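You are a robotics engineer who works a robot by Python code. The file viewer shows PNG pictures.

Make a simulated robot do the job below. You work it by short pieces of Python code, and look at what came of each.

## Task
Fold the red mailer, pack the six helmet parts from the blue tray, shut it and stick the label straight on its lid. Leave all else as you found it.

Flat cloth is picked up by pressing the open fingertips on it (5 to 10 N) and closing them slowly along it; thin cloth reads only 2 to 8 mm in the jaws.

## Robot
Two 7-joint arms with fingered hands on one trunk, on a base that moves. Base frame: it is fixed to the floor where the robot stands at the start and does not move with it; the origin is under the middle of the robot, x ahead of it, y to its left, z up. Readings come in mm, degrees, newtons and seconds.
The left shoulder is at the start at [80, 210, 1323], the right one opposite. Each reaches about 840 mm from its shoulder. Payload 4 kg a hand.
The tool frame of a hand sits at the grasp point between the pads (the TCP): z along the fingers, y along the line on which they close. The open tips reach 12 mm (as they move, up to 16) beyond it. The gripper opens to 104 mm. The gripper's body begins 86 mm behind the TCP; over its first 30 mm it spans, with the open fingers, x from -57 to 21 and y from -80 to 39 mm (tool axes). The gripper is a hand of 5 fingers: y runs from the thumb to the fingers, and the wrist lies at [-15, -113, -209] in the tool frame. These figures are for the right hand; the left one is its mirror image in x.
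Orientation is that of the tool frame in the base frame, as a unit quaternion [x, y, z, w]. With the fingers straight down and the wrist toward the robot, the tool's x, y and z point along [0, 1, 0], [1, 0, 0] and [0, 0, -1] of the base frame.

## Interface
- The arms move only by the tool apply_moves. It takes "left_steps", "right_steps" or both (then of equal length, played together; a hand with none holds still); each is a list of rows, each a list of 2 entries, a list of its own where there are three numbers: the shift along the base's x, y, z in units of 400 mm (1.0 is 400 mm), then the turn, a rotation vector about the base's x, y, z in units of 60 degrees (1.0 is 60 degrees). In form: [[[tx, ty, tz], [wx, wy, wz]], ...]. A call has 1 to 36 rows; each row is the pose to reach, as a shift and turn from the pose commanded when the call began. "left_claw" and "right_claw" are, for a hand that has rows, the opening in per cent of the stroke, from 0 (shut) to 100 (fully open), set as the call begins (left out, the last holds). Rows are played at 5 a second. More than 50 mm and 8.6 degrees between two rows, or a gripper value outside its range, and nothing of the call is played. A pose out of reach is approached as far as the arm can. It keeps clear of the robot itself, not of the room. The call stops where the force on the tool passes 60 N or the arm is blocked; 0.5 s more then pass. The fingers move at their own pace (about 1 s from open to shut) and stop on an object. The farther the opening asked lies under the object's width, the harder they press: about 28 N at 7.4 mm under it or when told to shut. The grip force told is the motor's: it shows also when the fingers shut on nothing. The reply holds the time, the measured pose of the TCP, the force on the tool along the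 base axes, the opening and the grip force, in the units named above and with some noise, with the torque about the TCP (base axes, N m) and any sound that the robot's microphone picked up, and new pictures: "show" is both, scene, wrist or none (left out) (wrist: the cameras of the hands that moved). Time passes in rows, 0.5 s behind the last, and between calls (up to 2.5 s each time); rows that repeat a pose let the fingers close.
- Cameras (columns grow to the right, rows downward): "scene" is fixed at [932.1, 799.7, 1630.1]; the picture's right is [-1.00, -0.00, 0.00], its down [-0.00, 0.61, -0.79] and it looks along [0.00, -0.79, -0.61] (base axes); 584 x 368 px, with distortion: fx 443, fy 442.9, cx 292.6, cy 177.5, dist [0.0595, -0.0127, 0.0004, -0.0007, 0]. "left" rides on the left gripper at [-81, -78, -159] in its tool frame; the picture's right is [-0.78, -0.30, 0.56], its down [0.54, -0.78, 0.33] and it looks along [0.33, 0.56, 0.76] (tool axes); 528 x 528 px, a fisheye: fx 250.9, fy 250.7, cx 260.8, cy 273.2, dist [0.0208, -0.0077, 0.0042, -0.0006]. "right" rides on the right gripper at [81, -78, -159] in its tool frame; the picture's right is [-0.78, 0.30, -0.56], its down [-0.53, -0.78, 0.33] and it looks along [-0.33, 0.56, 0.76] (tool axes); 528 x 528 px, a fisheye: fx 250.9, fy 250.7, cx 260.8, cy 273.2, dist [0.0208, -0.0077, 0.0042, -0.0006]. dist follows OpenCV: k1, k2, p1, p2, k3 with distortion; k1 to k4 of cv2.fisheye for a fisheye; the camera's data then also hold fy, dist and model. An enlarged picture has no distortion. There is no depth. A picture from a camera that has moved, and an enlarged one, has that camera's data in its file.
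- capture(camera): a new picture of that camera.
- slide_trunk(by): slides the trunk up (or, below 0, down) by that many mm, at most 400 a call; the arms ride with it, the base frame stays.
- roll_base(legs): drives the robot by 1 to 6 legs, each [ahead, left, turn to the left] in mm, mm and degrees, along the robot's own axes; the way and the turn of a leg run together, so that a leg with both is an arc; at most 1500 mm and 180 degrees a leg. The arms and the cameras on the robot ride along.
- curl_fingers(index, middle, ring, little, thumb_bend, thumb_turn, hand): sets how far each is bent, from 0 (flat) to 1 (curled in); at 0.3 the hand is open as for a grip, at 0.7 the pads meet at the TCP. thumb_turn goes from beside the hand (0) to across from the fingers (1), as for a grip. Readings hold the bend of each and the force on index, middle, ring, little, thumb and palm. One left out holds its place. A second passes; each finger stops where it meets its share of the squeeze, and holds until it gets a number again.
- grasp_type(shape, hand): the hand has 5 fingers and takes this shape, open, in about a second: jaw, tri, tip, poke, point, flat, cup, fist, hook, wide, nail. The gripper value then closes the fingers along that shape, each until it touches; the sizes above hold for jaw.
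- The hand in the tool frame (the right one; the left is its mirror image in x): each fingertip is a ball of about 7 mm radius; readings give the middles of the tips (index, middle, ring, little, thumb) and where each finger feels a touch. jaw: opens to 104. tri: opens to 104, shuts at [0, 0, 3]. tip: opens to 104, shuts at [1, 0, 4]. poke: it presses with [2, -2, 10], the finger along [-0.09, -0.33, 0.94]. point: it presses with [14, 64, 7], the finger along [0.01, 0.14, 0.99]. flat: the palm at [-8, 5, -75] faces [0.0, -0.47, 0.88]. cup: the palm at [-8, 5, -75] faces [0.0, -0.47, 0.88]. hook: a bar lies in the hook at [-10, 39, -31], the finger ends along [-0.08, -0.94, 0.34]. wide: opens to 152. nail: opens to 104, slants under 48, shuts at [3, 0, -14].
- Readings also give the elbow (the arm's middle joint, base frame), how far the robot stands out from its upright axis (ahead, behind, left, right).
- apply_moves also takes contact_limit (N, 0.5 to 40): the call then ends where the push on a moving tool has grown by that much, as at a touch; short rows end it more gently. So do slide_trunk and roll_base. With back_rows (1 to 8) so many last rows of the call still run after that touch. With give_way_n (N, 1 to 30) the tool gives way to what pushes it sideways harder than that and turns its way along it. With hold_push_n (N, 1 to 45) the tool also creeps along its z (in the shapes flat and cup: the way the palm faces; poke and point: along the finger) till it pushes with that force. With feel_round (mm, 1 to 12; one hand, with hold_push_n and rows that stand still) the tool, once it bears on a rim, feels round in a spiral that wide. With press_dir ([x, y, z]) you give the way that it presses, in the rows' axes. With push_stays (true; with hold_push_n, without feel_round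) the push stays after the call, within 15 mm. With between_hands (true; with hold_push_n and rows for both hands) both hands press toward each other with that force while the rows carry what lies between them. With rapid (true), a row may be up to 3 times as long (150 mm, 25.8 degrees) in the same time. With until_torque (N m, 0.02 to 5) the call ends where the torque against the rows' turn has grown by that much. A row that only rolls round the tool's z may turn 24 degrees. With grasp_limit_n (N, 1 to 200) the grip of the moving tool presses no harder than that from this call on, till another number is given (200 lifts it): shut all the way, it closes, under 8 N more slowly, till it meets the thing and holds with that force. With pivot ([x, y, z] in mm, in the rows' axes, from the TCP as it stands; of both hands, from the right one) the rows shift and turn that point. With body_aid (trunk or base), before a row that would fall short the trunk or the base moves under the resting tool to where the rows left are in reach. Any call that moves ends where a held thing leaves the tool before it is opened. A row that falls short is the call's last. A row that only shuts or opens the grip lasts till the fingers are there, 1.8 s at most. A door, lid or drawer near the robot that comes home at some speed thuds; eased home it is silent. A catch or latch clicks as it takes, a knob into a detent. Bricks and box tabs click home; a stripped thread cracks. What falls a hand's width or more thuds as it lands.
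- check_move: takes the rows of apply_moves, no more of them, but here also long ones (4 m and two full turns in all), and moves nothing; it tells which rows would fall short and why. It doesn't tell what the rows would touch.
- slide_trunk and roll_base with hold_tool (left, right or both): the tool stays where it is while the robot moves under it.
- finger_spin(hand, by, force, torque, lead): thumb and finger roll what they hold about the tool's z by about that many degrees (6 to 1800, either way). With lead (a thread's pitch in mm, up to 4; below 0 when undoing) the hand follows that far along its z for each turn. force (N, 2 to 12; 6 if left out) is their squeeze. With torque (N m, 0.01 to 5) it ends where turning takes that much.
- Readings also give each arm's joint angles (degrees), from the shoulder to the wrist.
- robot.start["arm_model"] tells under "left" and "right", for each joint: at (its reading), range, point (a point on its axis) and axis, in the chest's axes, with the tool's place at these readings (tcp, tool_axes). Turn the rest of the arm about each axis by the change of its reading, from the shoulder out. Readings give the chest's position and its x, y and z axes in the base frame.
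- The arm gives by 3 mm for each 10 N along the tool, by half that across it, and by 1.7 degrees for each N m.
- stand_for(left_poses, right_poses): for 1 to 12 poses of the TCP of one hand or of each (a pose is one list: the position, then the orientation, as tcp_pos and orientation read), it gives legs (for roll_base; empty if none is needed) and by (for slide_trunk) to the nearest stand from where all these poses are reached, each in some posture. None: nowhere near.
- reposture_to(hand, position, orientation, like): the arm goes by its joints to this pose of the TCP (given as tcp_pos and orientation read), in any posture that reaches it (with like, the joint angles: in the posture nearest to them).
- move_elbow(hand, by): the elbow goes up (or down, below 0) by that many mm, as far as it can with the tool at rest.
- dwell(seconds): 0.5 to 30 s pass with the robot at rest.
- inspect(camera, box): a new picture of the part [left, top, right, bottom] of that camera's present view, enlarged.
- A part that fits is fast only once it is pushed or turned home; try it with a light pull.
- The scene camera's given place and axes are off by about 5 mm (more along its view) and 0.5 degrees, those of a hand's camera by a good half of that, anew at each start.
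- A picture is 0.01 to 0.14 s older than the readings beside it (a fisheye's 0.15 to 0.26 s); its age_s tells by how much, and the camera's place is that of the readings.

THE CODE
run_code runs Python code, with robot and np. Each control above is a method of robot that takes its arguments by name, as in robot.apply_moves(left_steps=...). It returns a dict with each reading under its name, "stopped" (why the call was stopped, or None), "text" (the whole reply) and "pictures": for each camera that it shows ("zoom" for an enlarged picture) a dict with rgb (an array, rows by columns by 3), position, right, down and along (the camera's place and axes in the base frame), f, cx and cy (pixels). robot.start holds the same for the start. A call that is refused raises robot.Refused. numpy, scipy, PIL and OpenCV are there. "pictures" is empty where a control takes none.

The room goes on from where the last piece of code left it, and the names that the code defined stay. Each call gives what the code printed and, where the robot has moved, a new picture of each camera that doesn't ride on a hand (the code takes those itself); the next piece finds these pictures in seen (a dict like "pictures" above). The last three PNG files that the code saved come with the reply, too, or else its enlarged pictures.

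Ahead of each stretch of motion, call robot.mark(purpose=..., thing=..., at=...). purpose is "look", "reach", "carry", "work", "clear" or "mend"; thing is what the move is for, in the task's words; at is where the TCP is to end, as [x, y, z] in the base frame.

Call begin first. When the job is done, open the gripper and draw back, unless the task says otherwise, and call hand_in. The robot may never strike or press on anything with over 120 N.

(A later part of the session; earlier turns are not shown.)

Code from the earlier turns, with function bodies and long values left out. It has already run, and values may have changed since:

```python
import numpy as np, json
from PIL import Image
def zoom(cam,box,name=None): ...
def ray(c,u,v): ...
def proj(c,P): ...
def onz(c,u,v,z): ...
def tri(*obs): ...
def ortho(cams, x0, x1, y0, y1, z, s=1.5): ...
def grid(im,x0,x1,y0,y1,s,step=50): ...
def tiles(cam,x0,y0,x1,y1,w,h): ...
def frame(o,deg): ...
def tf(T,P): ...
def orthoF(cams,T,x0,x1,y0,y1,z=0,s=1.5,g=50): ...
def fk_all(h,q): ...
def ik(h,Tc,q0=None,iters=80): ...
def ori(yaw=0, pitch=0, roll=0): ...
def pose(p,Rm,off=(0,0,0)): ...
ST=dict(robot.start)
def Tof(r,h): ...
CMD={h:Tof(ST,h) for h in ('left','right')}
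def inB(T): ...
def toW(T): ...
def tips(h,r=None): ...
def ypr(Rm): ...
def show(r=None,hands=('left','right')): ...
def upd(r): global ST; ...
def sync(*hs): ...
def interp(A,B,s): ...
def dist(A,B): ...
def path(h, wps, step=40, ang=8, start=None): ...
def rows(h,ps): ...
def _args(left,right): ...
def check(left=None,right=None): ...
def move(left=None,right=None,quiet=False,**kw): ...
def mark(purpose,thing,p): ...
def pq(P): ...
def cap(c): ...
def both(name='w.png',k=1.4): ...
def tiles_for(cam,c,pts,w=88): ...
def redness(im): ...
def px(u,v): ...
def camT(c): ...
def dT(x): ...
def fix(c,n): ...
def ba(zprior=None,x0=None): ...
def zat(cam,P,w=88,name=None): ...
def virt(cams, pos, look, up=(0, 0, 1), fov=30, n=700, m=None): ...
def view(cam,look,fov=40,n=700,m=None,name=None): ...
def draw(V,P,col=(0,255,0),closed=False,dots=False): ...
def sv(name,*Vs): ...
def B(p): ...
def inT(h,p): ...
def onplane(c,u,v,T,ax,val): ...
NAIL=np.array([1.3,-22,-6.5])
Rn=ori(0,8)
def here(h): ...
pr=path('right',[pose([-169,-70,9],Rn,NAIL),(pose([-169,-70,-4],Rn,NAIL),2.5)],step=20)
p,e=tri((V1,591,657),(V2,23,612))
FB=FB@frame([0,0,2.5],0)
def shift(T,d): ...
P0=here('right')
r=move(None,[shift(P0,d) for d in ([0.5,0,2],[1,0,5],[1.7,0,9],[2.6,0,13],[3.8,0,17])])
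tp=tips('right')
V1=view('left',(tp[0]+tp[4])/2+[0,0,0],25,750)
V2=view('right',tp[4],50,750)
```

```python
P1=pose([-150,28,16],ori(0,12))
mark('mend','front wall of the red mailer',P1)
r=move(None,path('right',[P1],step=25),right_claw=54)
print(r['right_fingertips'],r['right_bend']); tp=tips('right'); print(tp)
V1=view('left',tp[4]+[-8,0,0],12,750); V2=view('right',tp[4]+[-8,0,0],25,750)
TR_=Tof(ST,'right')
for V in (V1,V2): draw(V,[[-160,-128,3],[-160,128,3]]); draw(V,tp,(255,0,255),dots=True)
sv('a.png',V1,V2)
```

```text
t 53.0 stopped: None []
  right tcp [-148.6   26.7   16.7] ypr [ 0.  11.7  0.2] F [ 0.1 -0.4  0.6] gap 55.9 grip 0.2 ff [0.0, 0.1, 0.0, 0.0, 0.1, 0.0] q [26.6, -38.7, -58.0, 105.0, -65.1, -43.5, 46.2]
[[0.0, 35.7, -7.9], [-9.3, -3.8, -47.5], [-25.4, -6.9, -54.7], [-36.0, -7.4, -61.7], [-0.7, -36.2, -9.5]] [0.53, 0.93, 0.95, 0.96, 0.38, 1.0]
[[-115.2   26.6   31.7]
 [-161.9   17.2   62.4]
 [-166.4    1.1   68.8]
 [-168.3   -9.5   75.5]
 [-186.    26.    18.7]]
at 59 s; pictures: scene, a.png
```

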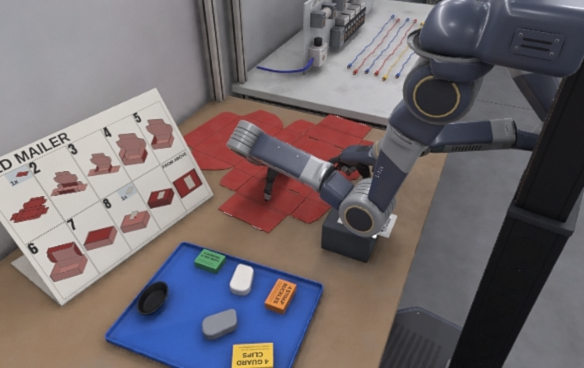

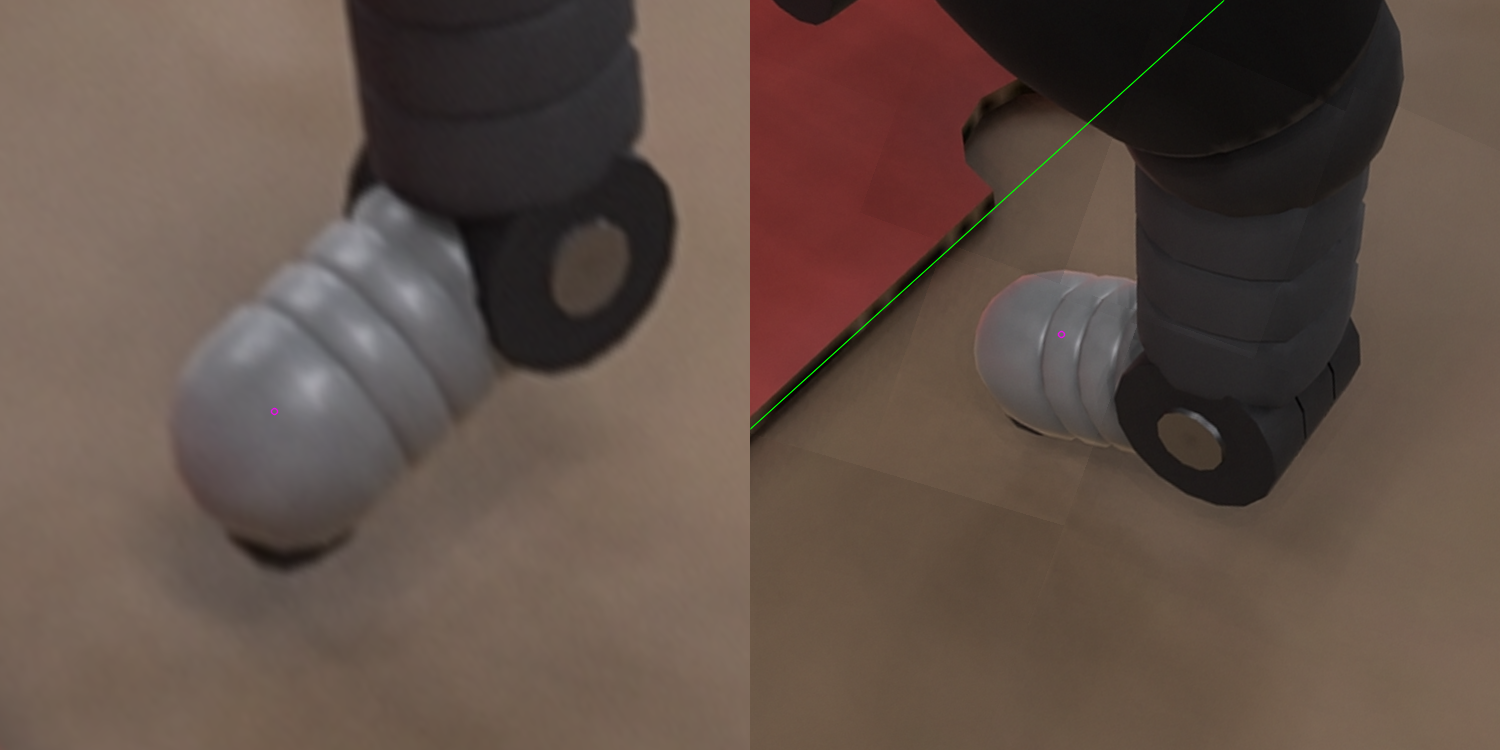

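```python
p,e=tri((V1,590,268),(V2,440,440)); print('IP',inT('right',p),e)
r=move([here('left')]*3,None,hold_push_n=22,push_stays=True)
NAIL=np.array([-0.5,-33,-0.9]); Rn=ori(0,15)
mark('mend','front wall of the red mailer',pose([-160,28,0],Rn,NAIL))
r=move(None,path('right',[pose([-167,28,5],Rn,NAIL),(pose([-166,28,-4],Rn,NAIL),2)],step=10),contact_limit=2)
print(tips('right')[4],r.get('right_touch'),'nail',tf(inB(Tof(r,'right')),NAIL))
P0=here('right')
r=move(None,[shift(P0,[1.5*i,0,-0.4]) for i in range(1,8)],contact_limit=6)
show(hands=['left']);print(tips('right')[4],r.get('right_touch'),'nail',tf(inB(Tof(r,'right')),NAIL))
tp=tips('right')
V1=view('left',tp[4]+[0,0,-5],12,750); V2=view('right',tp[4]+[0,0,-5],25,750)
for V in (V1,V2): draw(V,[[-160,-128,3],[-160,128,3]]); draw(V,tp,(255,0,255),dots=True)
sv('a.png',V1,V2)
```

```text
IP [  6.4 -54.9 -22.3] [0.1, 0.1]
t 62.3 stopped: None []
  left tcp [ -0.1 130.   14.7] ypr [-79.4   1.9   0.4] F [-0.5  1.2 21.6] gap 95.4 grip 0.0 ff [0.0, 9.9, 0.0, 0.1, 12.2, 0.0] q [6.8, 21.2, -4.8, 76.9, 40.1, -91.1, -79.5]
t 64.3 stopped: stopped in row 6 (right hand): the force on the tool changed by as much as was asked; the commanded pose now lies on the row's line, as far along as the tool got []
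  right tcp [-135.2   27.4    9.9] ypr [-0.1 15.   0.4] F [0.2 0.4 1.5] gap 55.8 grip 0.0 ff [0.1, 0.1, 0.0, 0.0, 0.8, 0.0] q [26.7, -36.8, -57.4, 101.9, -68.9, -40.2, 51.5]
[-172.6   26.8    9.7] [None, None, None, None, [-3.9, -32.8, 0.2]] nail [-167.3   27.     2.2]
t 66.6 stopped: stopped in row 7 (right hand): the force on the tool changed by as much as was asked; the commanded pose now lies on the row's line, as far along as the tool got []
  right tcp [-127.    28.5   11.9] ypr [-0.1 14.9  0.5] F [-1.7 -0.5  3.8] gap 56.3 grip 0.0 ff [0.0, 0.0, 0.0, 0.1, 4.6, 0.0] q [28.6, -35.3, -59.0, 101.5, -66.8, -41.0, 49.6]
t 66.6 stopped: stopped in row 7 (right hand): the force on the tool changed by as much as was asked; the commanded pose now lies on the row's line, as far along as the tool got []
  left tcp [ -0.1 130.2  14.6] ypr [-79.2   1.7   0.7] F [ 0.5  1.2 21.2] gap 95.4 grip 0.1 ff [0.0, 9.6, 0.0, 0.0, 11.6, 0.0] q [6.8, 21.2, -4.8, 76.9, 40.0, -91.1, -79.4]
[-165.2   28.4   10.3] [None, None, None, None, [-1.2, -35.1, -0.9]] nail [-159.1   28.2    4.3]
at 73 s; pictures: scene, a.png
```

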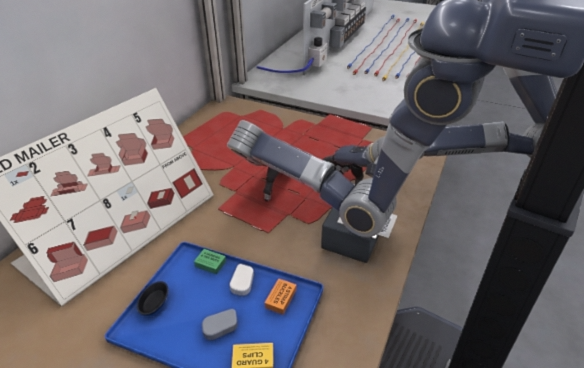

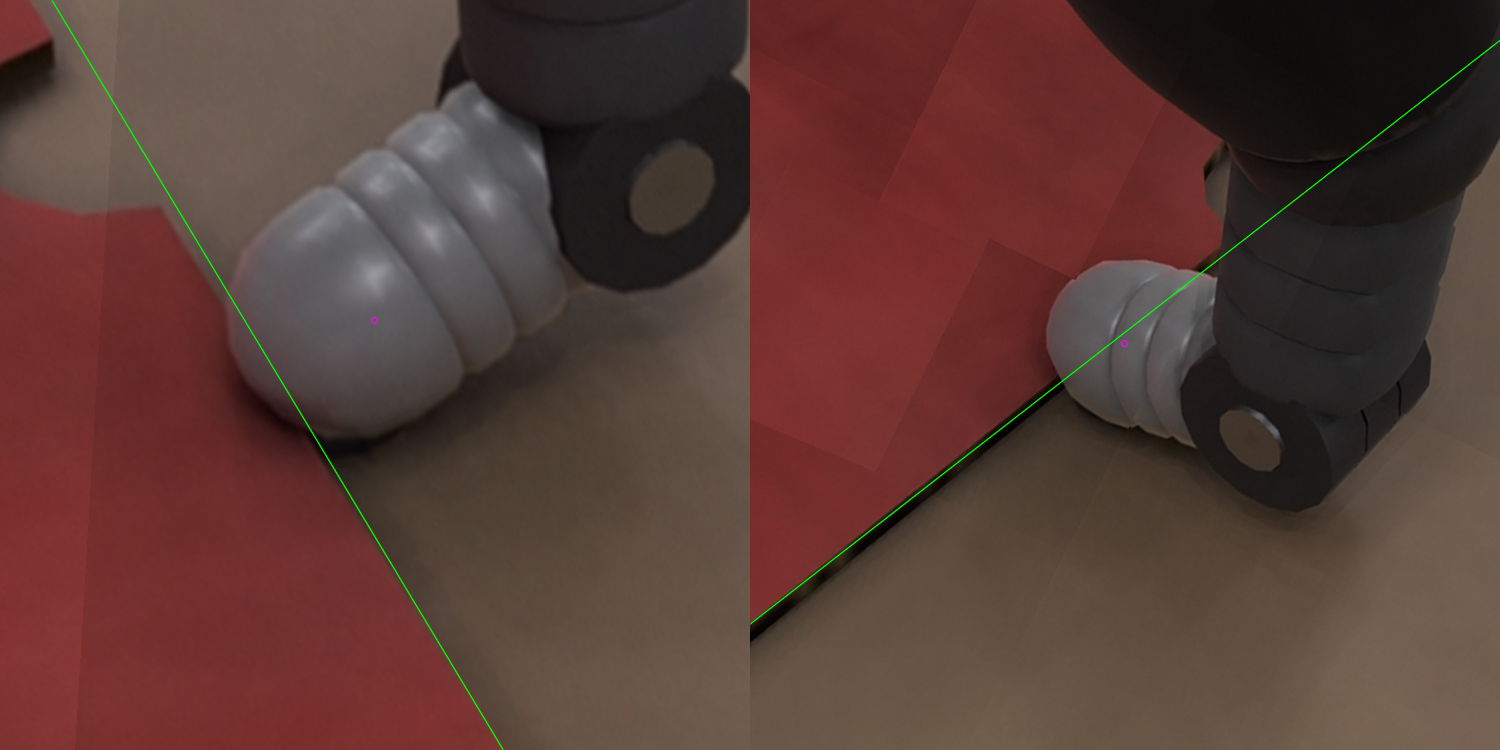

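```python
def dirW(d): 
    d=np.array(d,float); return (FB[:3,:3]@(d/np.linalg.norm(d))).tolist()
P0=here('right')
mark('work','front wall of the red mailer',shift(P0,[4,0,16]))
r=move(None,[shift(P0,d) for d in ([0,0,-1],[0,0,-1],[0,0,-1],[0,0,0.5],[0,0,2],[0.2,0,4],[0.4,0,6.5],[0.7,0,9],[1.1,0,12],[1.8,0,16])],hold_push_n=6,press_dir=dirW([1,0,0]))
show(hands=['left']);print(tips('right')[4],r.get('right_touch'),'nail',tf(inB(Tof(r,'right')),NAIL)); print(r['text'].split('\n')[-2:])
tp=tips('right')
V1=view('left',tp[4]+[10,0,-5],30,750); V2=view('right',tp[4]+[0,0,-5],50,750)
for V in (V1,V2): draw(V,[[-160,-128,3],[-160,128,3]]); draw(V,tp,(255,0,255),dots=True)
sv('a.png',V1,V2)
```

```text
t 75.8 stopped: None []
  right tcp [-120.1   27.8   25.5] ypr [ 0.  15.   0.4] F [0.5 0.1 0.9] gap 55.8 grip 0.1 ff [0.0, 0.0, 0.0, 0.1, 0.1, 0.1] q [29.5, -35.0, -60.8, 103.7, -64.9, -43.0, 46.7]
t 75.8 stopped: None []
  left tcp [  0.2 130.5  13.4] ypr [-79.5   1.5   0.7] F [ 0.8  0.3 22.6] gap 94.7 grip 0.0 ff [0.1, 9.7, 0.0, 0.0, 13.5, 0.1] q [6.7, 21.3, -4.9, 76.8, 39.8, -91.1, -79.5]
[-152.7   27.1   27.2] None nail [-152.2   27.3   17.8]
['chest position: [519.4, 33.1, 1323.1]', 'chest axes: [[0.8354, -0.5497, 0.0004], [0.5497, 0.8354, -0.0001], [-0.0003, 0.0003, 1.0]]']
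at 90 s; pictures: scene, a.png
```

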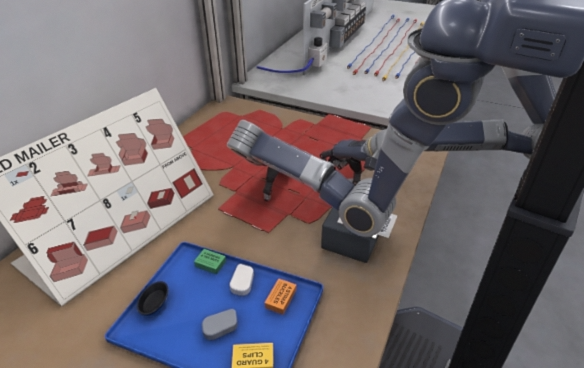

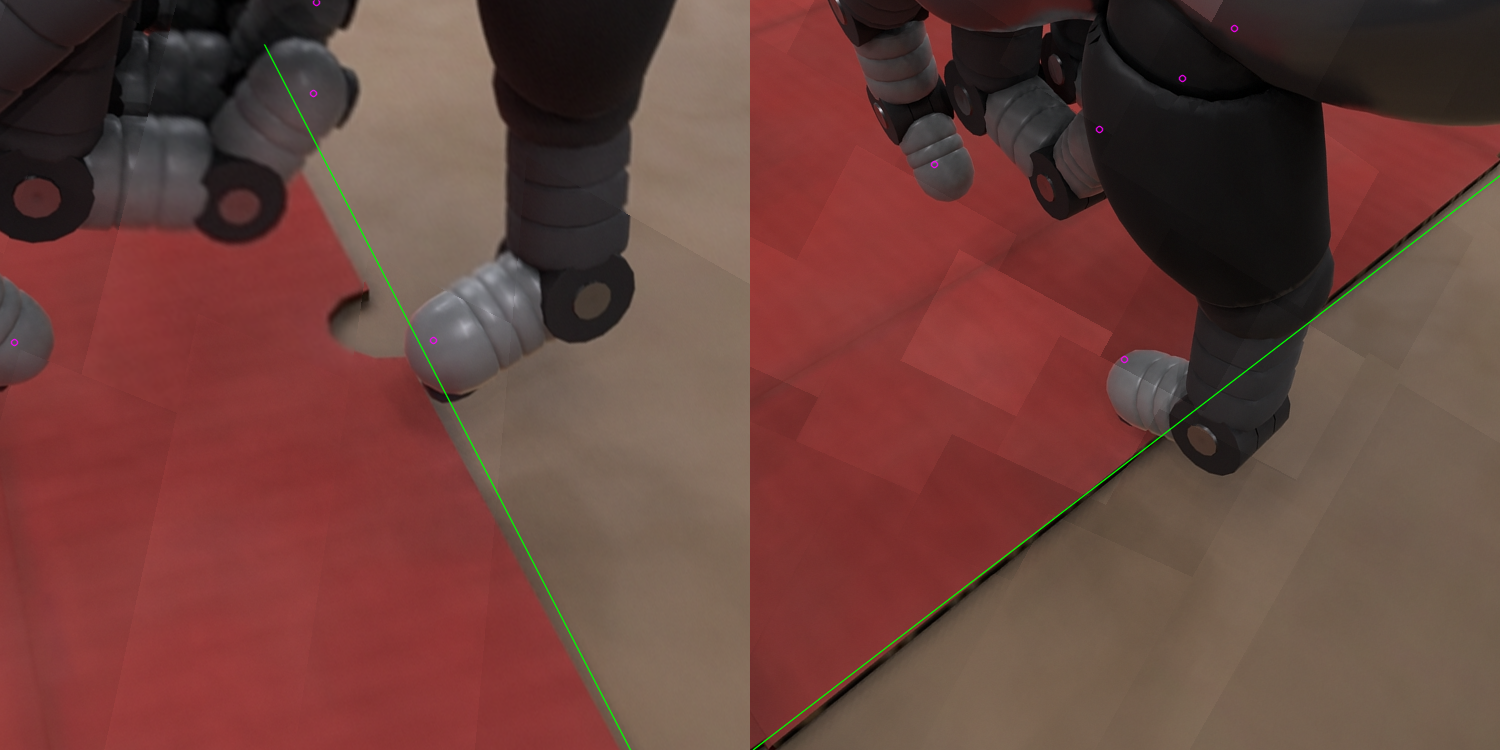

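```python
print(r['text'])
def allviews(look,fov=90,n=750,name='a.png',cams=('left','right')):
    Vs=[view(c,look,fov,n) for c in cams]; 
    if name: sv(name,*Vs)
    return Vs
def orth(cam,x0,x1,y0,y1,z=3,s=2.5,w=110,T=None):
    T=FB if T is None else T
    c=fix(cap(cam),cam); G=np.array([[u,v,z] for u in np.arange(x0,x1+1,30) for v in np.arange(y0,y1+1,30)])
    Ts=[fix(t,cam) for t in tiles_for(cam,c,tf(T,G),w)]
    return orthoF([c]+Ts,T,x0,x1,y0,y1,z,s,20)
Image.fromarray(np.vstack([orth('left',-190,-20,-240,240),orth('right',-190,-20,-240,240)])).save('a.png')
```

```text
time: 75.8
left_tcp_pos: [974.7, -131.2, 891.9]
left_orientation: [0.978, -0.207, 0.003, 0.014]
left_ft_force: [0.8, -0.2, 22.6]
left_still pressing with: 22
left_wrist_torque: [0.28, -0.12, 0.08]
left_finger_gap: 94.7
left_grasp_force: 0.0
left_shape: jaw
left_bend: [0.3, 0.3, 0.3, 0.3, 0.38, 0.97]
left_finger forces: [0.1, 9.7, 0.0, 0.0, 13.5, 0.1]
left_fingertips: [[-6.8, 58.0, 3.3], [10.7, 58.7, 2.4], [27.9, 60.4, 0.0], [43.2, 57.0, -19.0], [-0.6, -59.3, 1.0]]
left_touch: [-, [7.8, 62.2, 10.8], -, -, [-4.6, -64.8, 8.1]]
left_joint angles: [6.7, 21.3, -4.9, 76.8, 39.8, -91.1, -79.5]
left_elbow: [785.7, 124.9, 1040.0]
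right_tcp_pos: [817.4, -148.0, 904.0]
right_orientation: [0.877, 0.462, 0.064, 0.114]
right_ft_force: [0.5, -0.2, 0.9]
right_wrist_torque: [0.0, -0.03, 0.03]
right_finger_gap: 55.8
right_grasp_force: 0.1
right_shape: nail
right_bend: [0.53, 0.93, 0.95, 0.96, 0.39, 1.0]
right_finger forces: [0.0, 0.0, 0.0, 0.1, 0.1, 0.1]
right_fingertips: [[0.0, 35.7, -7.9], [-9.3, -3.8, -47.5], [-25.4, -6.9, -54.7], [-36.0, -7.4, -61.7], [-0.6, -31.0, -10.1]]
right_joint angles: [29.5, -35.0, -60.8, 103.7, -64.9, -43.0, 46.7]
right_elbow: [372.2, -31.4, 1083.9]
right joints allow a turn about the tool's z of: [0.0, -310.0]
trunk travel left (down, up): [-698.0, 142.0]
robot x, y, heading: [521.4, 32.6, -33.4]
stands out: [535.0, 270.0, 282.0, 298.0]
chest position: [519.4, 33.1, 1323.1]
chest axes: [[0.8354, -0.5497, 0.0004], [0.5497, 0.8354, -0.0001], [-0.0003, 0.0003, 1.0]]
at 107 s; pictures: a.png
```

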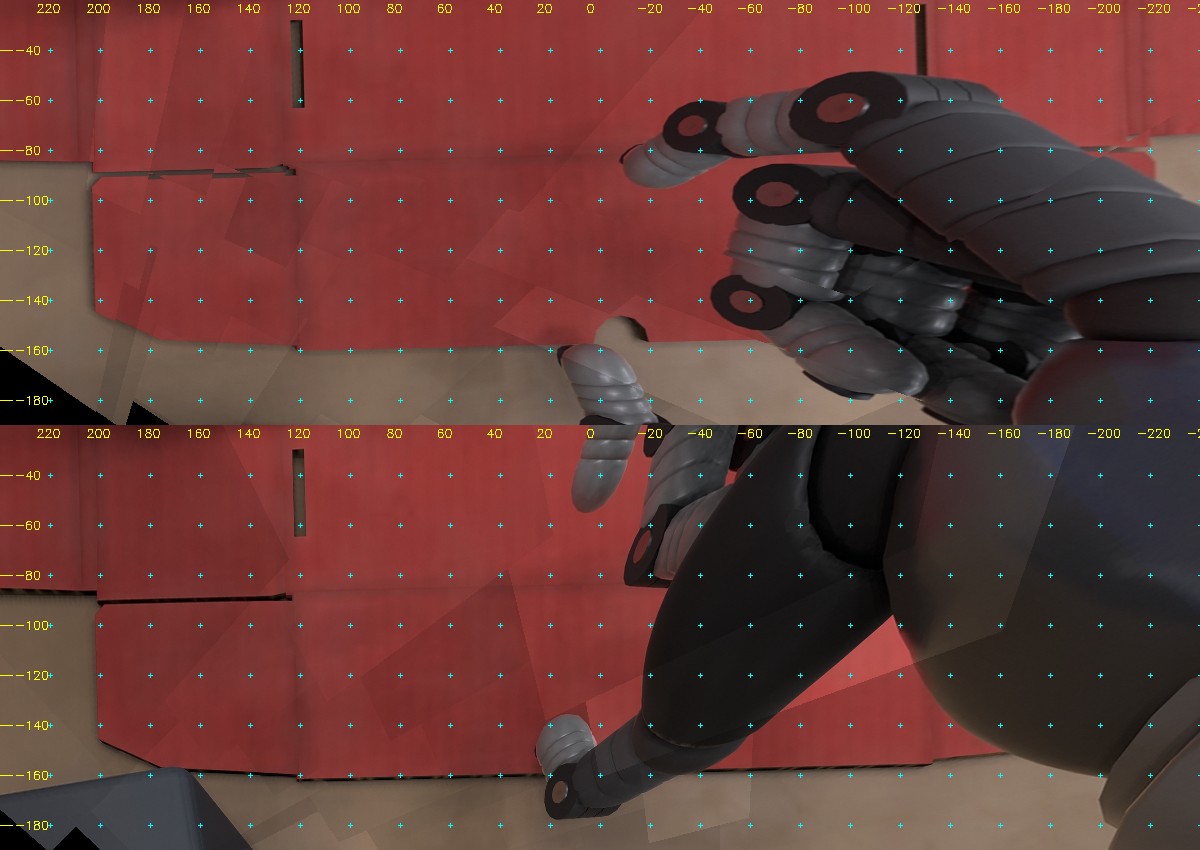

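```python
mark('mend','front wall of the red mailer',pose([-160,28,1],Rn,NAIL))
r=move(None,path('right',[pose([-166,28,12],Rn,NAIL),(pose([-165,28,1.3],Rn,NAIL),6),(pose([-158.5,28,1.3],Rn,NAIL),3.5)],step=15))
print(tips('right')[4],r.get('right_touch'),'nail',tf(inB(Tof(r,'right')),NAIL))
P0=here('right')
ang=[0,0,1,2.5,4.5,7,10,14,18,23,28,34,40,46,52]
arc=[shift(P0,[76*(1-np.cos(np.radians(a))),0,76*np.sin(np.radians(a))]) for a in ang]
mark('work','front wall of the red mailer',arc[-1])
r=move(None,arc,hold_push_n=8,press_dir=dirW([1,0,0]))
show(hands=['left']);print(tips('right')[4],r.get('right_touch'),'nail',tf(inB(Tof(r,'right')),NAIL), 'planned',tf(arc[-1],NAIL))
both()
```

```text
t 108.5 stopped: None []
  right tcp [-128.1   29.1    9.2] ypr [ 0.  14.8 -0.3] F [-0.1 -0.1  2.1] gap 55.6 grip 0.1 ff [0.0, 0.0, 0.0, 0.0, 2.0, 0.0] q [28.4, -35.3, -59.3, 101.0, -68.1, -41.7, 50.6]
[-165.2   29.4    9.2] [None, None, None, None, [-3.0, -32.5, 0.2]] nail [-160.2   28.6    1.6]
t 112.1 stopped: None []
  right tcp [-79.2  28.3  68.8] ypr [ 0.  15.  -0.2] F [-1.1 -0.7 -0.2] gap 55.6 grip 0.0 ff [0.0, 0.0, 0.0, 0.0, 0.0, 0.0] q [40.5, -25.4, -76.4, 106.5, -54.9, -55.8, 38.4]
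t 112.1 stopped: None []
  left tcp [  0.5 130.4  13.6] ypr [-79.2   1.8   0.8] F [ 0.7  0.5 22.5] gap 94.0 grip 0.0 ff [0.0, 10.2, 0.0, 0.0, 11.7, 0.0] q [6.8, 21.3, -4.8, 76.8, 40.1, -91.0, -79.6]
[-116.3   28.6   68.7] None nail [-111.3   27.7   61.2] planned [-129.3   28.    61.2]
at 113 s; pictures: scene, w.png
```

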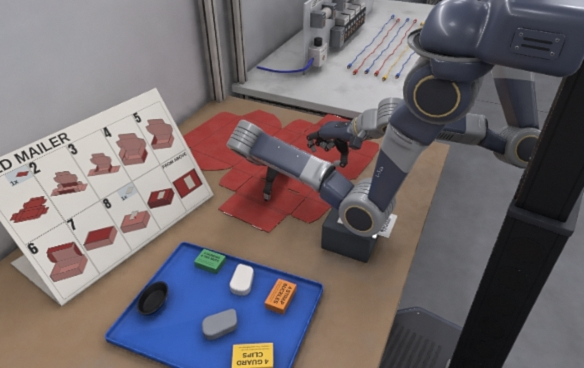

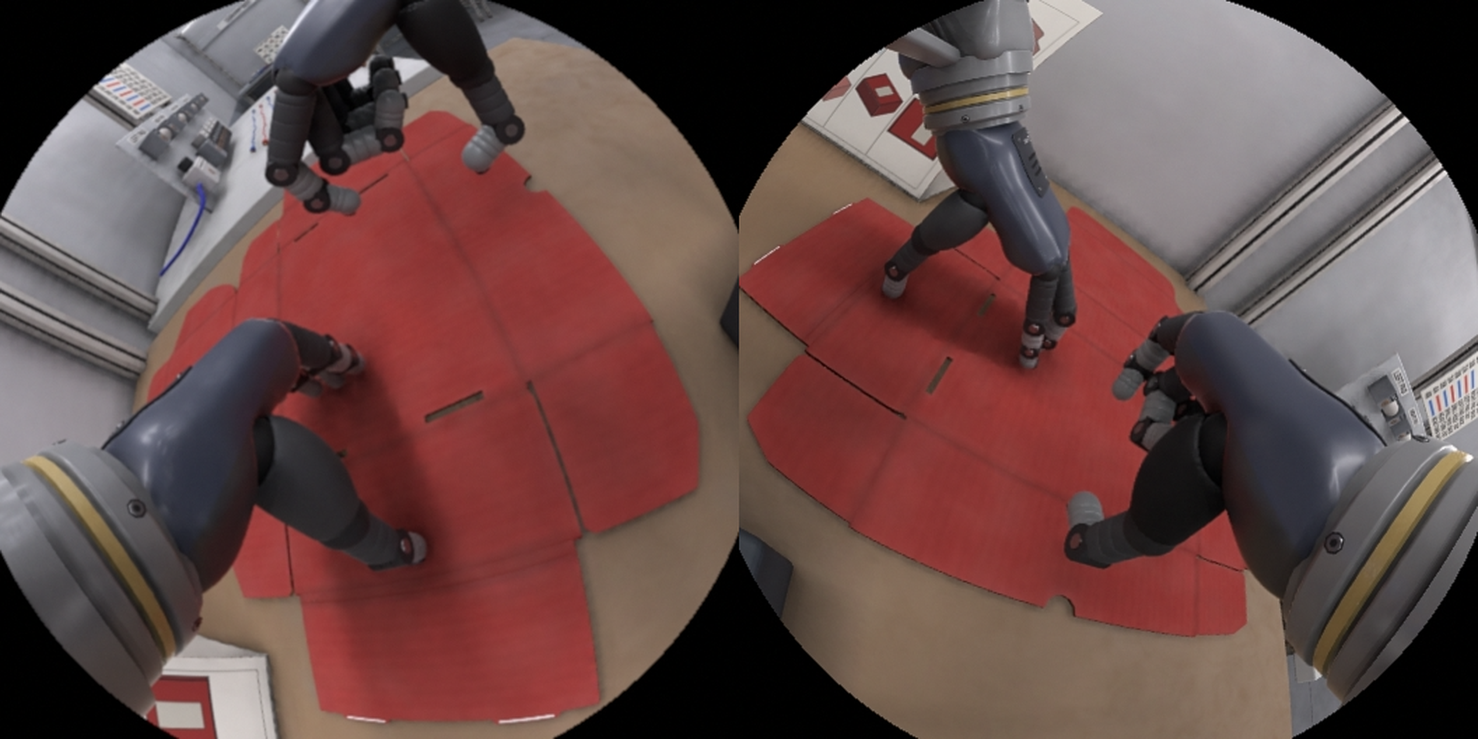

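```python
Image.fromarray(np.vstack([orth('left',-190,-20,-240,240),orth('right',-190,-20,-240,240)])).save('a.png')
V1=view('left',[-155,0,3],14,750); V2=view('right',[-155,0,3],22,750); sv('b.png',V1,V2)
```

```text
at 136 s; pictures: a.png, b.png
```

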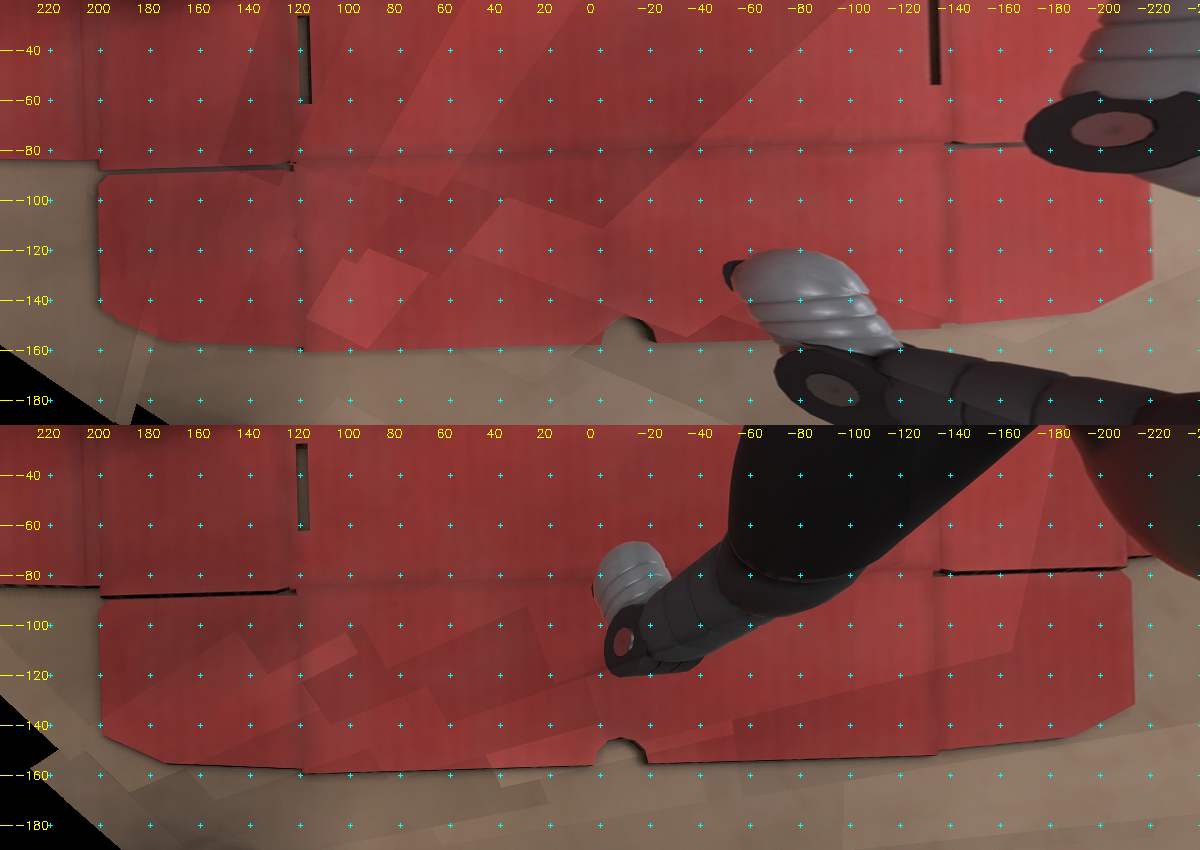

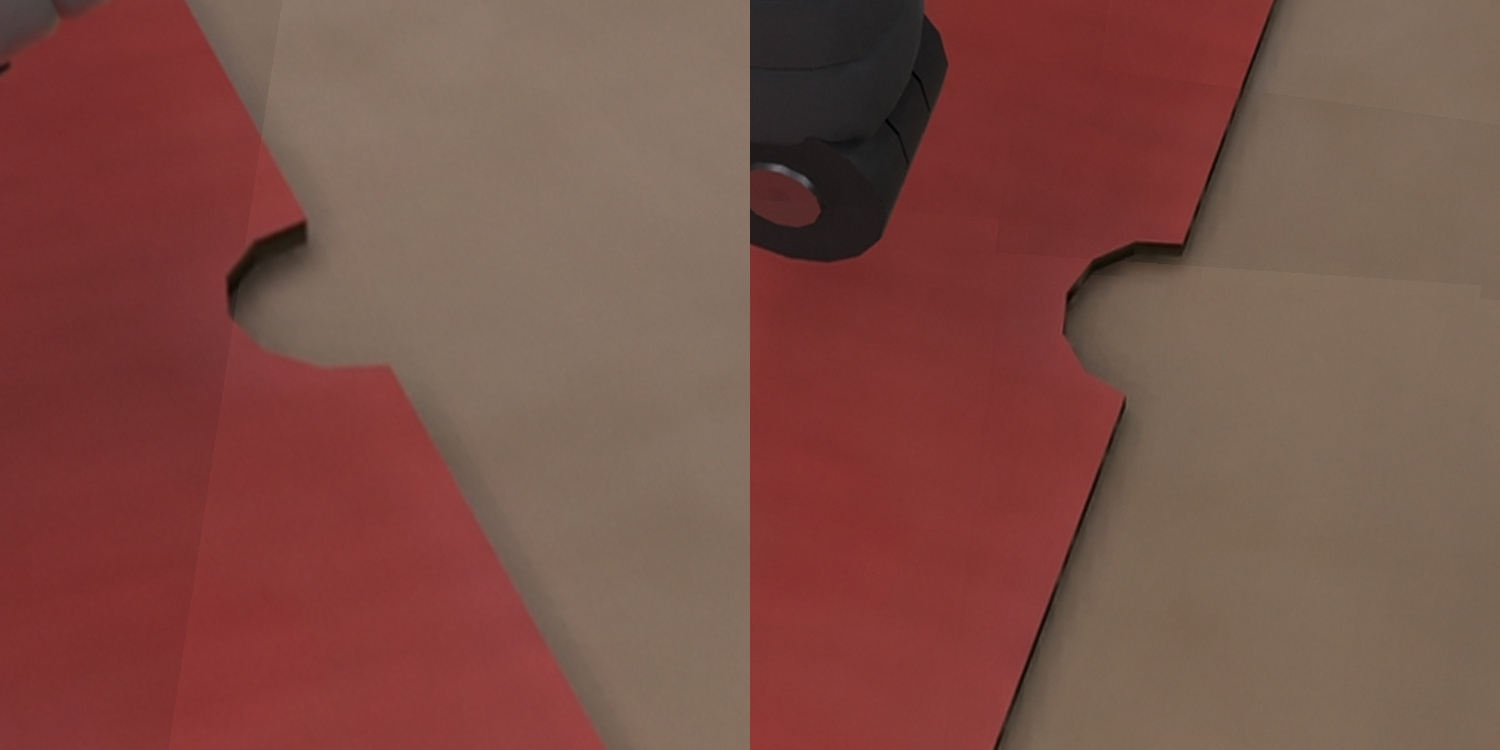

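```python
for a,b in (((305,219),(433,243)),((388,366),(375,396))):
    p,e=tri((V1,*a),(V2,*b)); print(B(p),e)
cl=V1['position'];cr=V2['position']; print(B(cl),B(cr))
# from the orthos (plane z=3): same feature in both
def tri_o(pl,pr,z=3):
    A=np.zeros((3,3));b=np.zeros(3)
    for o,p in ((B(cl),np.r_[pl,z]),(B(cr),np.r_[pr,z])):
        d=(p-o)/np.linalg.norm(p-o);M=np.eye(3)-np.outer(d,d);A+=M;b+=M@o
    return np.linalg.solve(A,b)
def opx(c,r): return (-20-(r%425)/2.5,240-c/2.5)
print('slot end',tri_o(opx(305,104),opx(303,530)))
print('right wall/ear corner',tri_o(opx(941,328),opx(938,755)))
print('right crease end',tri_o(opx(946,143),opx(936,571)))
print('left wall corner',tri_o(opx(304,351),opx(303,773)))
```

```text
[-155.2  -18.7    5.7] [1.0, 1.0]
[-155.9    3.4    5.7] [0.9, 0.9]
[-92.9 193.4 171.2] [-192.6  104.4  196.3]
slot end [-62.  118.5   3.5]
right wall/ear corner [-151.5 -136.4    2.5]
right crease end [ -77.9 -134.6    3.9]
left wall corner [-159.6  118.9    4.5]
at 136 s; pictures: none, as the robot has not moved
```

```python
FB=FB@frame([3.2,-7.8,0],1.45)
TH=np.array([-0.3,-59.1,2.3])
def edge(a,R=76.5): a=np.radians(a); return np.array([-84-R*np.cos(a),36,1.5+R*np.sin(a)])
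P1=pose([-172,36,14],ori(0,6),TH)
pr=path('right',[pose([-160,36,45],ori(0,10),TH),P1,(pose([-171,36,5],ori(0,6),TH),3)],step=25)
check(None,pr)
mark('mend','front wall of the red mailer',pr[-1])
r=move(None,pr[:-3],right_claw=100)
print(r['right_fingertips'])
r=move(None,pr[-3:]+[shift(pr[-1],[0,0,-2])],contact_limit=1.5)
print(tips('right')[4],r.get('right_touch'))
tp=tips('right')
V1=view('left',tp[4]+[5,0,-5],14,750); V2=view('right',tp[4]+[5,0,-5],25,750)
for V in (V1,V2): draw(V,[[-160,-128,3],[-160,128,3]]); draw(V,tp,(255,0,255),dots=True)
sv('a.png',V1,V2)
```

```text
every row is in reach
right fingertips at the last pose, as now bent (base frame): [[853.0, -172.0, 904.0], [812.0, -156.0, 938.0], [800.0, -168.0, 946.0], [793.0, -176.0, 953.0], [794.0, -134.0, 897.0]]
!! off right 4.1 0.3
t 139.6 stopped: None []
  right tcp [-117.2   36.4   21.2] ypr [-0.1  6.   0.3] F [0.6 0.2 0.6] gap 96.8 grip 0.1 ff [0.0, 0.1, 0.0, 0.1, 0.1, 0.0] q [35.7, -27.1, -68.0, 104.3, -47.8, -55.8, 34.8]
[[0.1, 57.7, 2.2], [-9.3, -3.8, -47.5], [-25.4, -6.9, -54.7], [-36.0, -7.4, -61.7], [0.5, -60.4, 2.3]]
t 141.1 stopped: stopped in row 4 (right hand): the force on the tool changed by as much as was asked; the commanded pose now lies on the row's line, as far along as the tool got []
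  right tcp [-115.2   37.    15.4] ypr [-0.1  6.   0.3] F [ 0.1 -0.   1.2] gap 90.8 grip 0.1 ff [0.0, 0.0, 0.0, 0.0, 0.8, 0.1] q [36.0, -26.7, -68.0, 103.5, -47.5, -55.4, 35.0]
[-174.6   37.8    7.4] [None, None, None, None, [-0.3, -61.2, 7.2]]
at 149 s; pictures: scene, a.png
```

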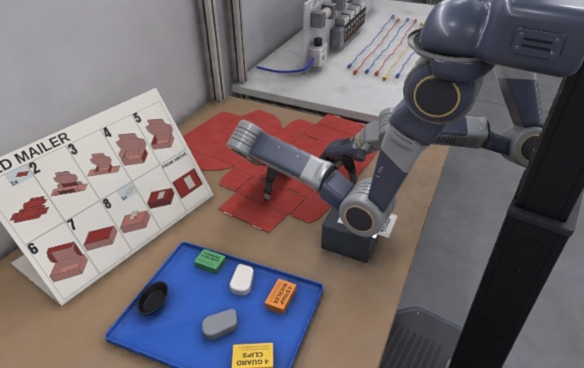

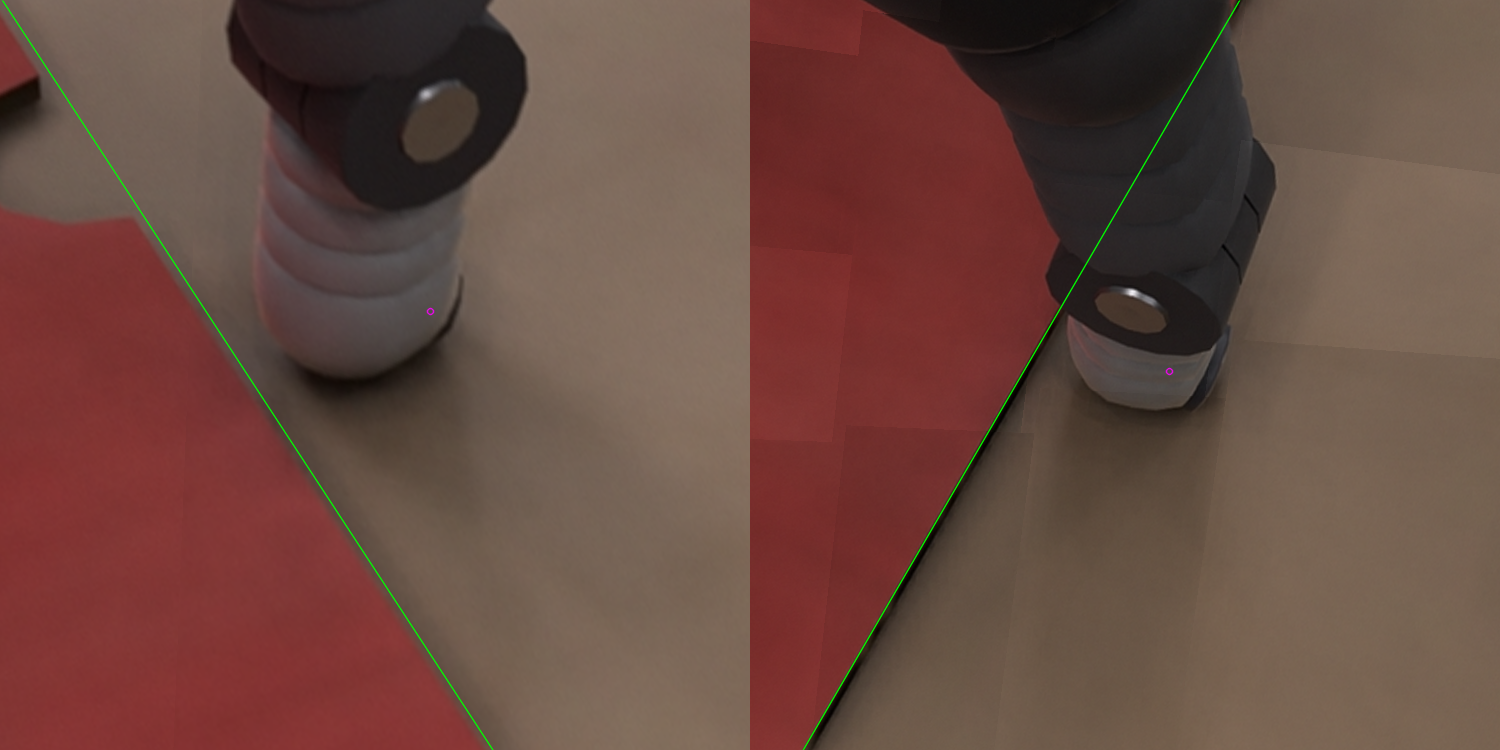

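```python
P0=here('right'); CP=np.array([0,-49.5,3.5]); c0=tf(P0,CP); print(c0)
def arcp(a,R=76.5): a=np.radians(a); return np.array([R*(1-np.cos(a)),0,R*np.sin(a)])
seq=[(0,6),(0,6),(0,6),(1.5,9),(4,13),(7,17),(11,21),(16,25),(22,28),(29,30),(37,30),(46,30),(55,30)]
arc=[pose(c0+[4 if i else 2.5,0,-0.5]+arcp(a),ori(0,p),CP) for i,(a,p) in enumerate(seq)]
r=check(None,arc)
if 'every row' in r['text']:
    mark('work','front wall of the red mailer',arc[-1])
    r=move(None,arc,hold_push_n=6,press_dir=dirW([1,0,0]))
    show(hands=['left']);print(tips('right')[4],r.get('right_touch'),'cp',tf(inB(Tof(r,'right')),CP), 'planned',tf(arc[-1],CP))
    both()
```

```text
[-164.1   37.1    6.7]
every row is in reach
right fingertips at the last pose, as now bent (base frame): [[892.0, -197.0, 1003.0], [821.0, -162.0, 1014.0], [807.0, -172.0, 1020.0], [797.0, -179.0, 1025.0], [809.0, -143.0, 946.0]]
t 153.7 stopped: None []
  right tcp [-67.   37.5  96.8] ypr [-0.3 29.7 -0.4] F [-0.1  0.5  0. ] gap 96.9 grip 0.0 ff [0.1, 0.0, 0.0, 0.0, 0.1, 0.1] q [28.6, -26.8, -65.9, 106.7, -71.6, -42.4, 52.6]
t 153.7 stopped: None []
  left tcp [  0.5 137.9  13.3] ypr [-80.8   1.5   0.7] F [ 0.1  0.2 22. ] gap 94.6 grip 0.2 ff [0.0, 8.4, 0.0, 0.1, 13.4, 0.1] q [6.7, 21.3, -4.9, 76.8, 39.8, -91.0, -79.4]
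[-118.1   38.    65.4] None cp [-108.2   37.6   69.2] planned [-127.5   37.1   68.9]
at 154 s; pictures: scene, w.png
```

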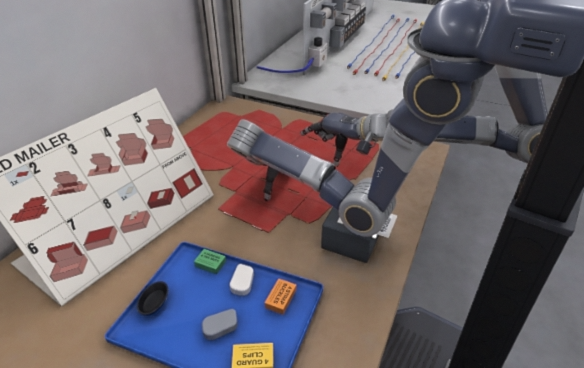

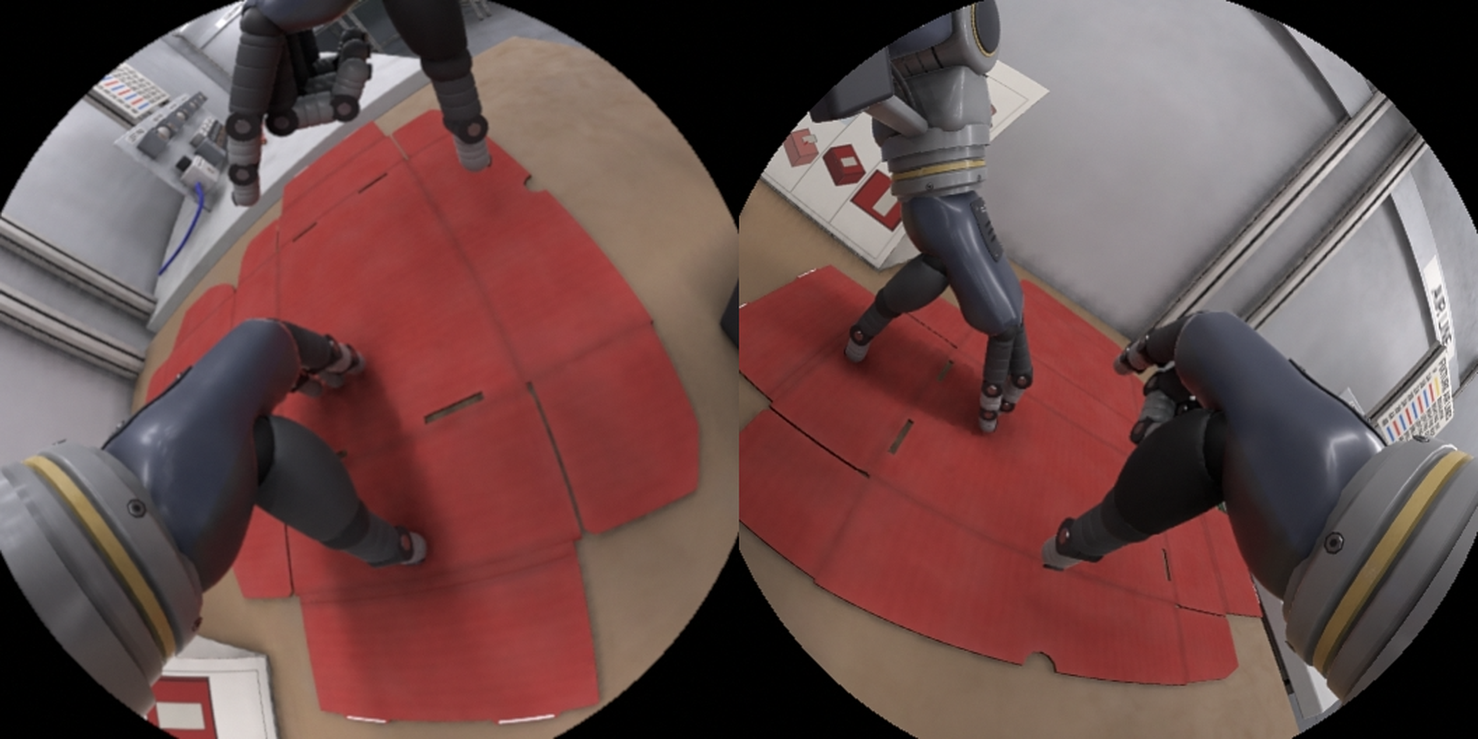

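```python
TH=np.array([0,-57,2.3])
pr=path('right',[pose([-165,36,30],ori(0,12),TH),pose([-171,36,14],ori(0,6),TH),(pose([-170,36,7.8],ori(0,6),TH),4),(pose([-165,36,7.8],ori(0,6),TH),3)],step=30)
mark('mend','front wall of the red mailer',pr[-1])
r=move(None,pr); print(tips('right')[4],r.get('right_touch'))
r=move(None,[here('right')]*6,hold_push_n=6,press_dir=dirW([1,0,0]),push_stays=True)
show(hands=['left']);print(tips('right')[4],r['right_fingertips'][4],r.get('right_touch'),[(k,r[k]) for k in r if 'still' in k or 'mean' in k])
tp=tips('right')
V1=view('left',tp[4]+[5,0,-5],14,750); V2=view('right',tp[4]+[5,0,-5],25,750)
for V in (V1,V2): draw(V,[[-160,-128,3],[-160,128,3]]); draw(V,tp,(255,0,255),dots=True)
sv('a.png',V1,V2)
```

```text
t 156.4 stopped: None []
  right tcp [-109.1   35.6   17.1] ypr [0.1 6.2 0.4] F [-0.7 -0.1  0.8] gap 96.9 grip 0.0 ff [0.0, 0.0, 0.1, 0.1, 0.9, 0.1] q [35.5, -24.8, -68.1, 103.3, -46.1, -56.0, 35.5]
[-168.9   36.1    9.7] [None, None, None, None, [0.1, -61.3, 7.8]]
t 158.2 stopped: None []
  right tcp [-103.    34.8   17.1] ypr [0.1 6.2 0.4] F [-2.4 -0.4  1.3] gap 96.9 grip 0.1 ff [0.0, 0.1, 0.0, 0.1, 2.6, 0.0] q [37.4, -23.5, -69.9, 102.7, -45.1, -56.5, 35.3]
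t 158.2 stopped: None []
  left tcp [  0.4 137.8  13.3] ypr [-80.7   1.5   0.8] F [ 1.4  0.1 21.1] gap 95.1 grip 0.1 ff [0.1, 7.7, 0.0, 0.0, 13.4, 0.0] q [6.7, 21.3, -4.9, 76.7, 39.8, -90.9, -79.5]
[-163.8   35.1    9.9] [0.3, -61.3, 0.6] [None, None, None, None, [0.5, -56.9, 6.1]] [('left_mean force', [1.67, 0.03, 21.87]), ('left_still pressing with', 22), ('right_mean force', [-1.48, 0.86, 0.92]), ('right_still pressing with', 6)]
at 166 s; pictures: scene, a.png
```

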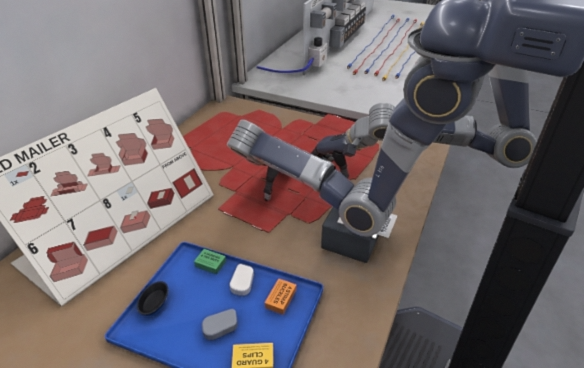

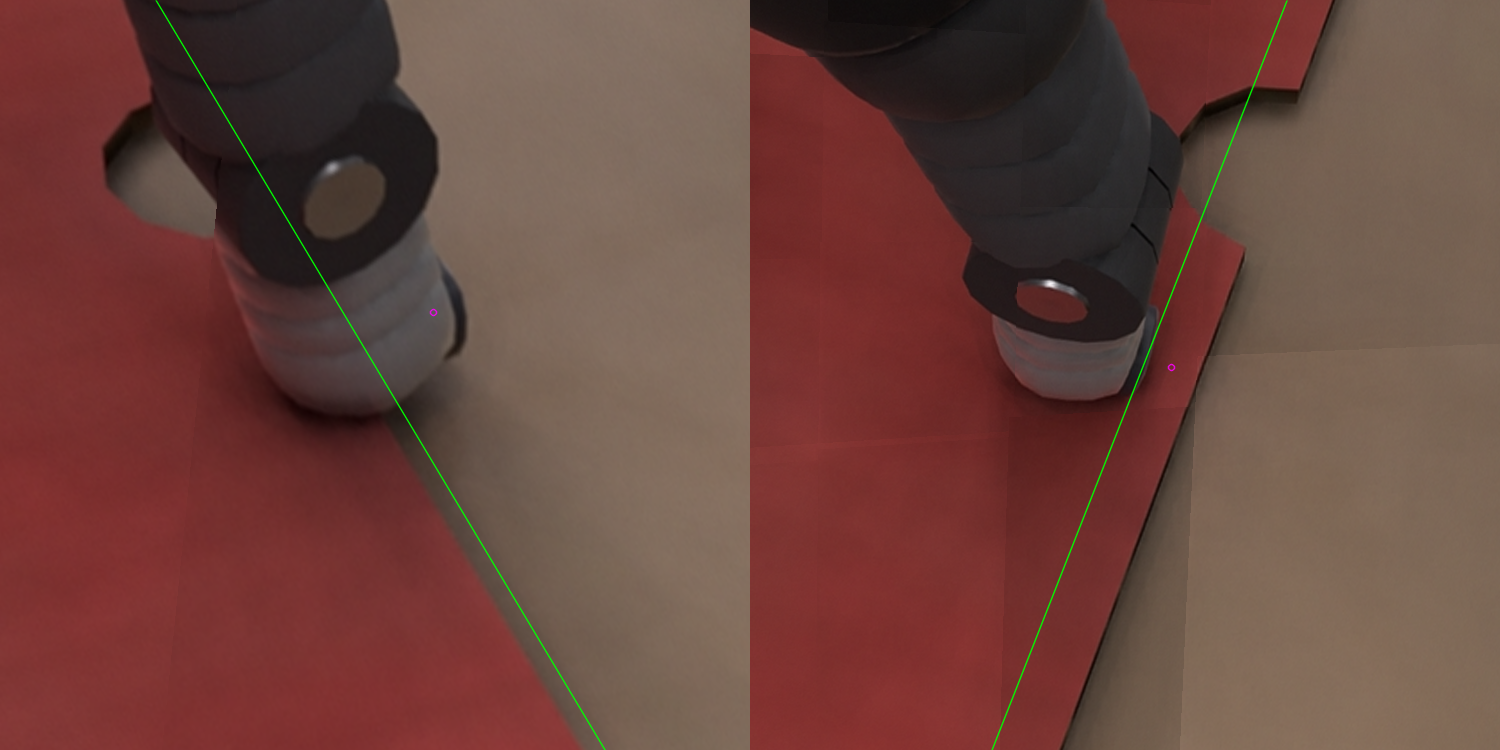

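```python
r=upd(robot.dwell(seconds=0.5)); sync(); show()
NAIL=np.array([-0.5,-32,-0.5]); Re=ori(85,16)
pr=path('right',[shift(here('right'),[-8,-10,25]),pose([-130,-120,45],ori(40,14),NAIL),pose([-120,-216,18],Re,NAIL),pose([-118,-216,7],Re,NAIL)],step=40)
pl=path('left',[shift(here('left'),[0,0,12]),shift(here('left'),[0,-3,20]),shift(here('left'),[-3,-10,20]),pose([-20,58,28],ori(-82,1)),pose([-20,58,20],ori(-82,1))],step=20)
print(len(pl),len(pr)); check(pl,pr)
```

```text
t 168.5 stopped: None []
  left tcp [  0.5 138.   13.6] ypr [-80.9   1.7   0.8] F [ 1.5  0.4 21.9] gap 95.9 grip 0.1 ff [0.0, 9.5, 0.1, 0.1, 12.0, 0.0] q [6.7, 21.3, -4.9, 76.6, 40.0, -90.9, -79.7]
  right tcp [-87.5  35.6  18.7] ypr [-0.1  5.9  0.5] F [-2.8 -0.6  5.5] gap 87.9 grip 0.0 ff [0.0, 0.1, 0.1, 0.1, 5.7, 0.0] q [43.3, -20.5, -75.7, 101.4, -42.2, -58.6, 34.4]
8 14
every row is in reach
left fingertips at the last pose, as now bent (base frame): [[882.0, -237.0, 885.0], [897.0, -245.0, 884.0], [912.0, -253.0, 888.0], [927.0, -256.0, 907.0], [937.0, -134.0, 885.0]]
right fingertips at the last pose, as now bent (base frame): [[736.0, -296.0, 906.0], [698.0, -359.0, 935.0], [707.0, -373.0, 942.0], [714.0, -382.0, 948.0], [667.0, -384.0, 874.0]]
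at 169 s; pictures: scene
```

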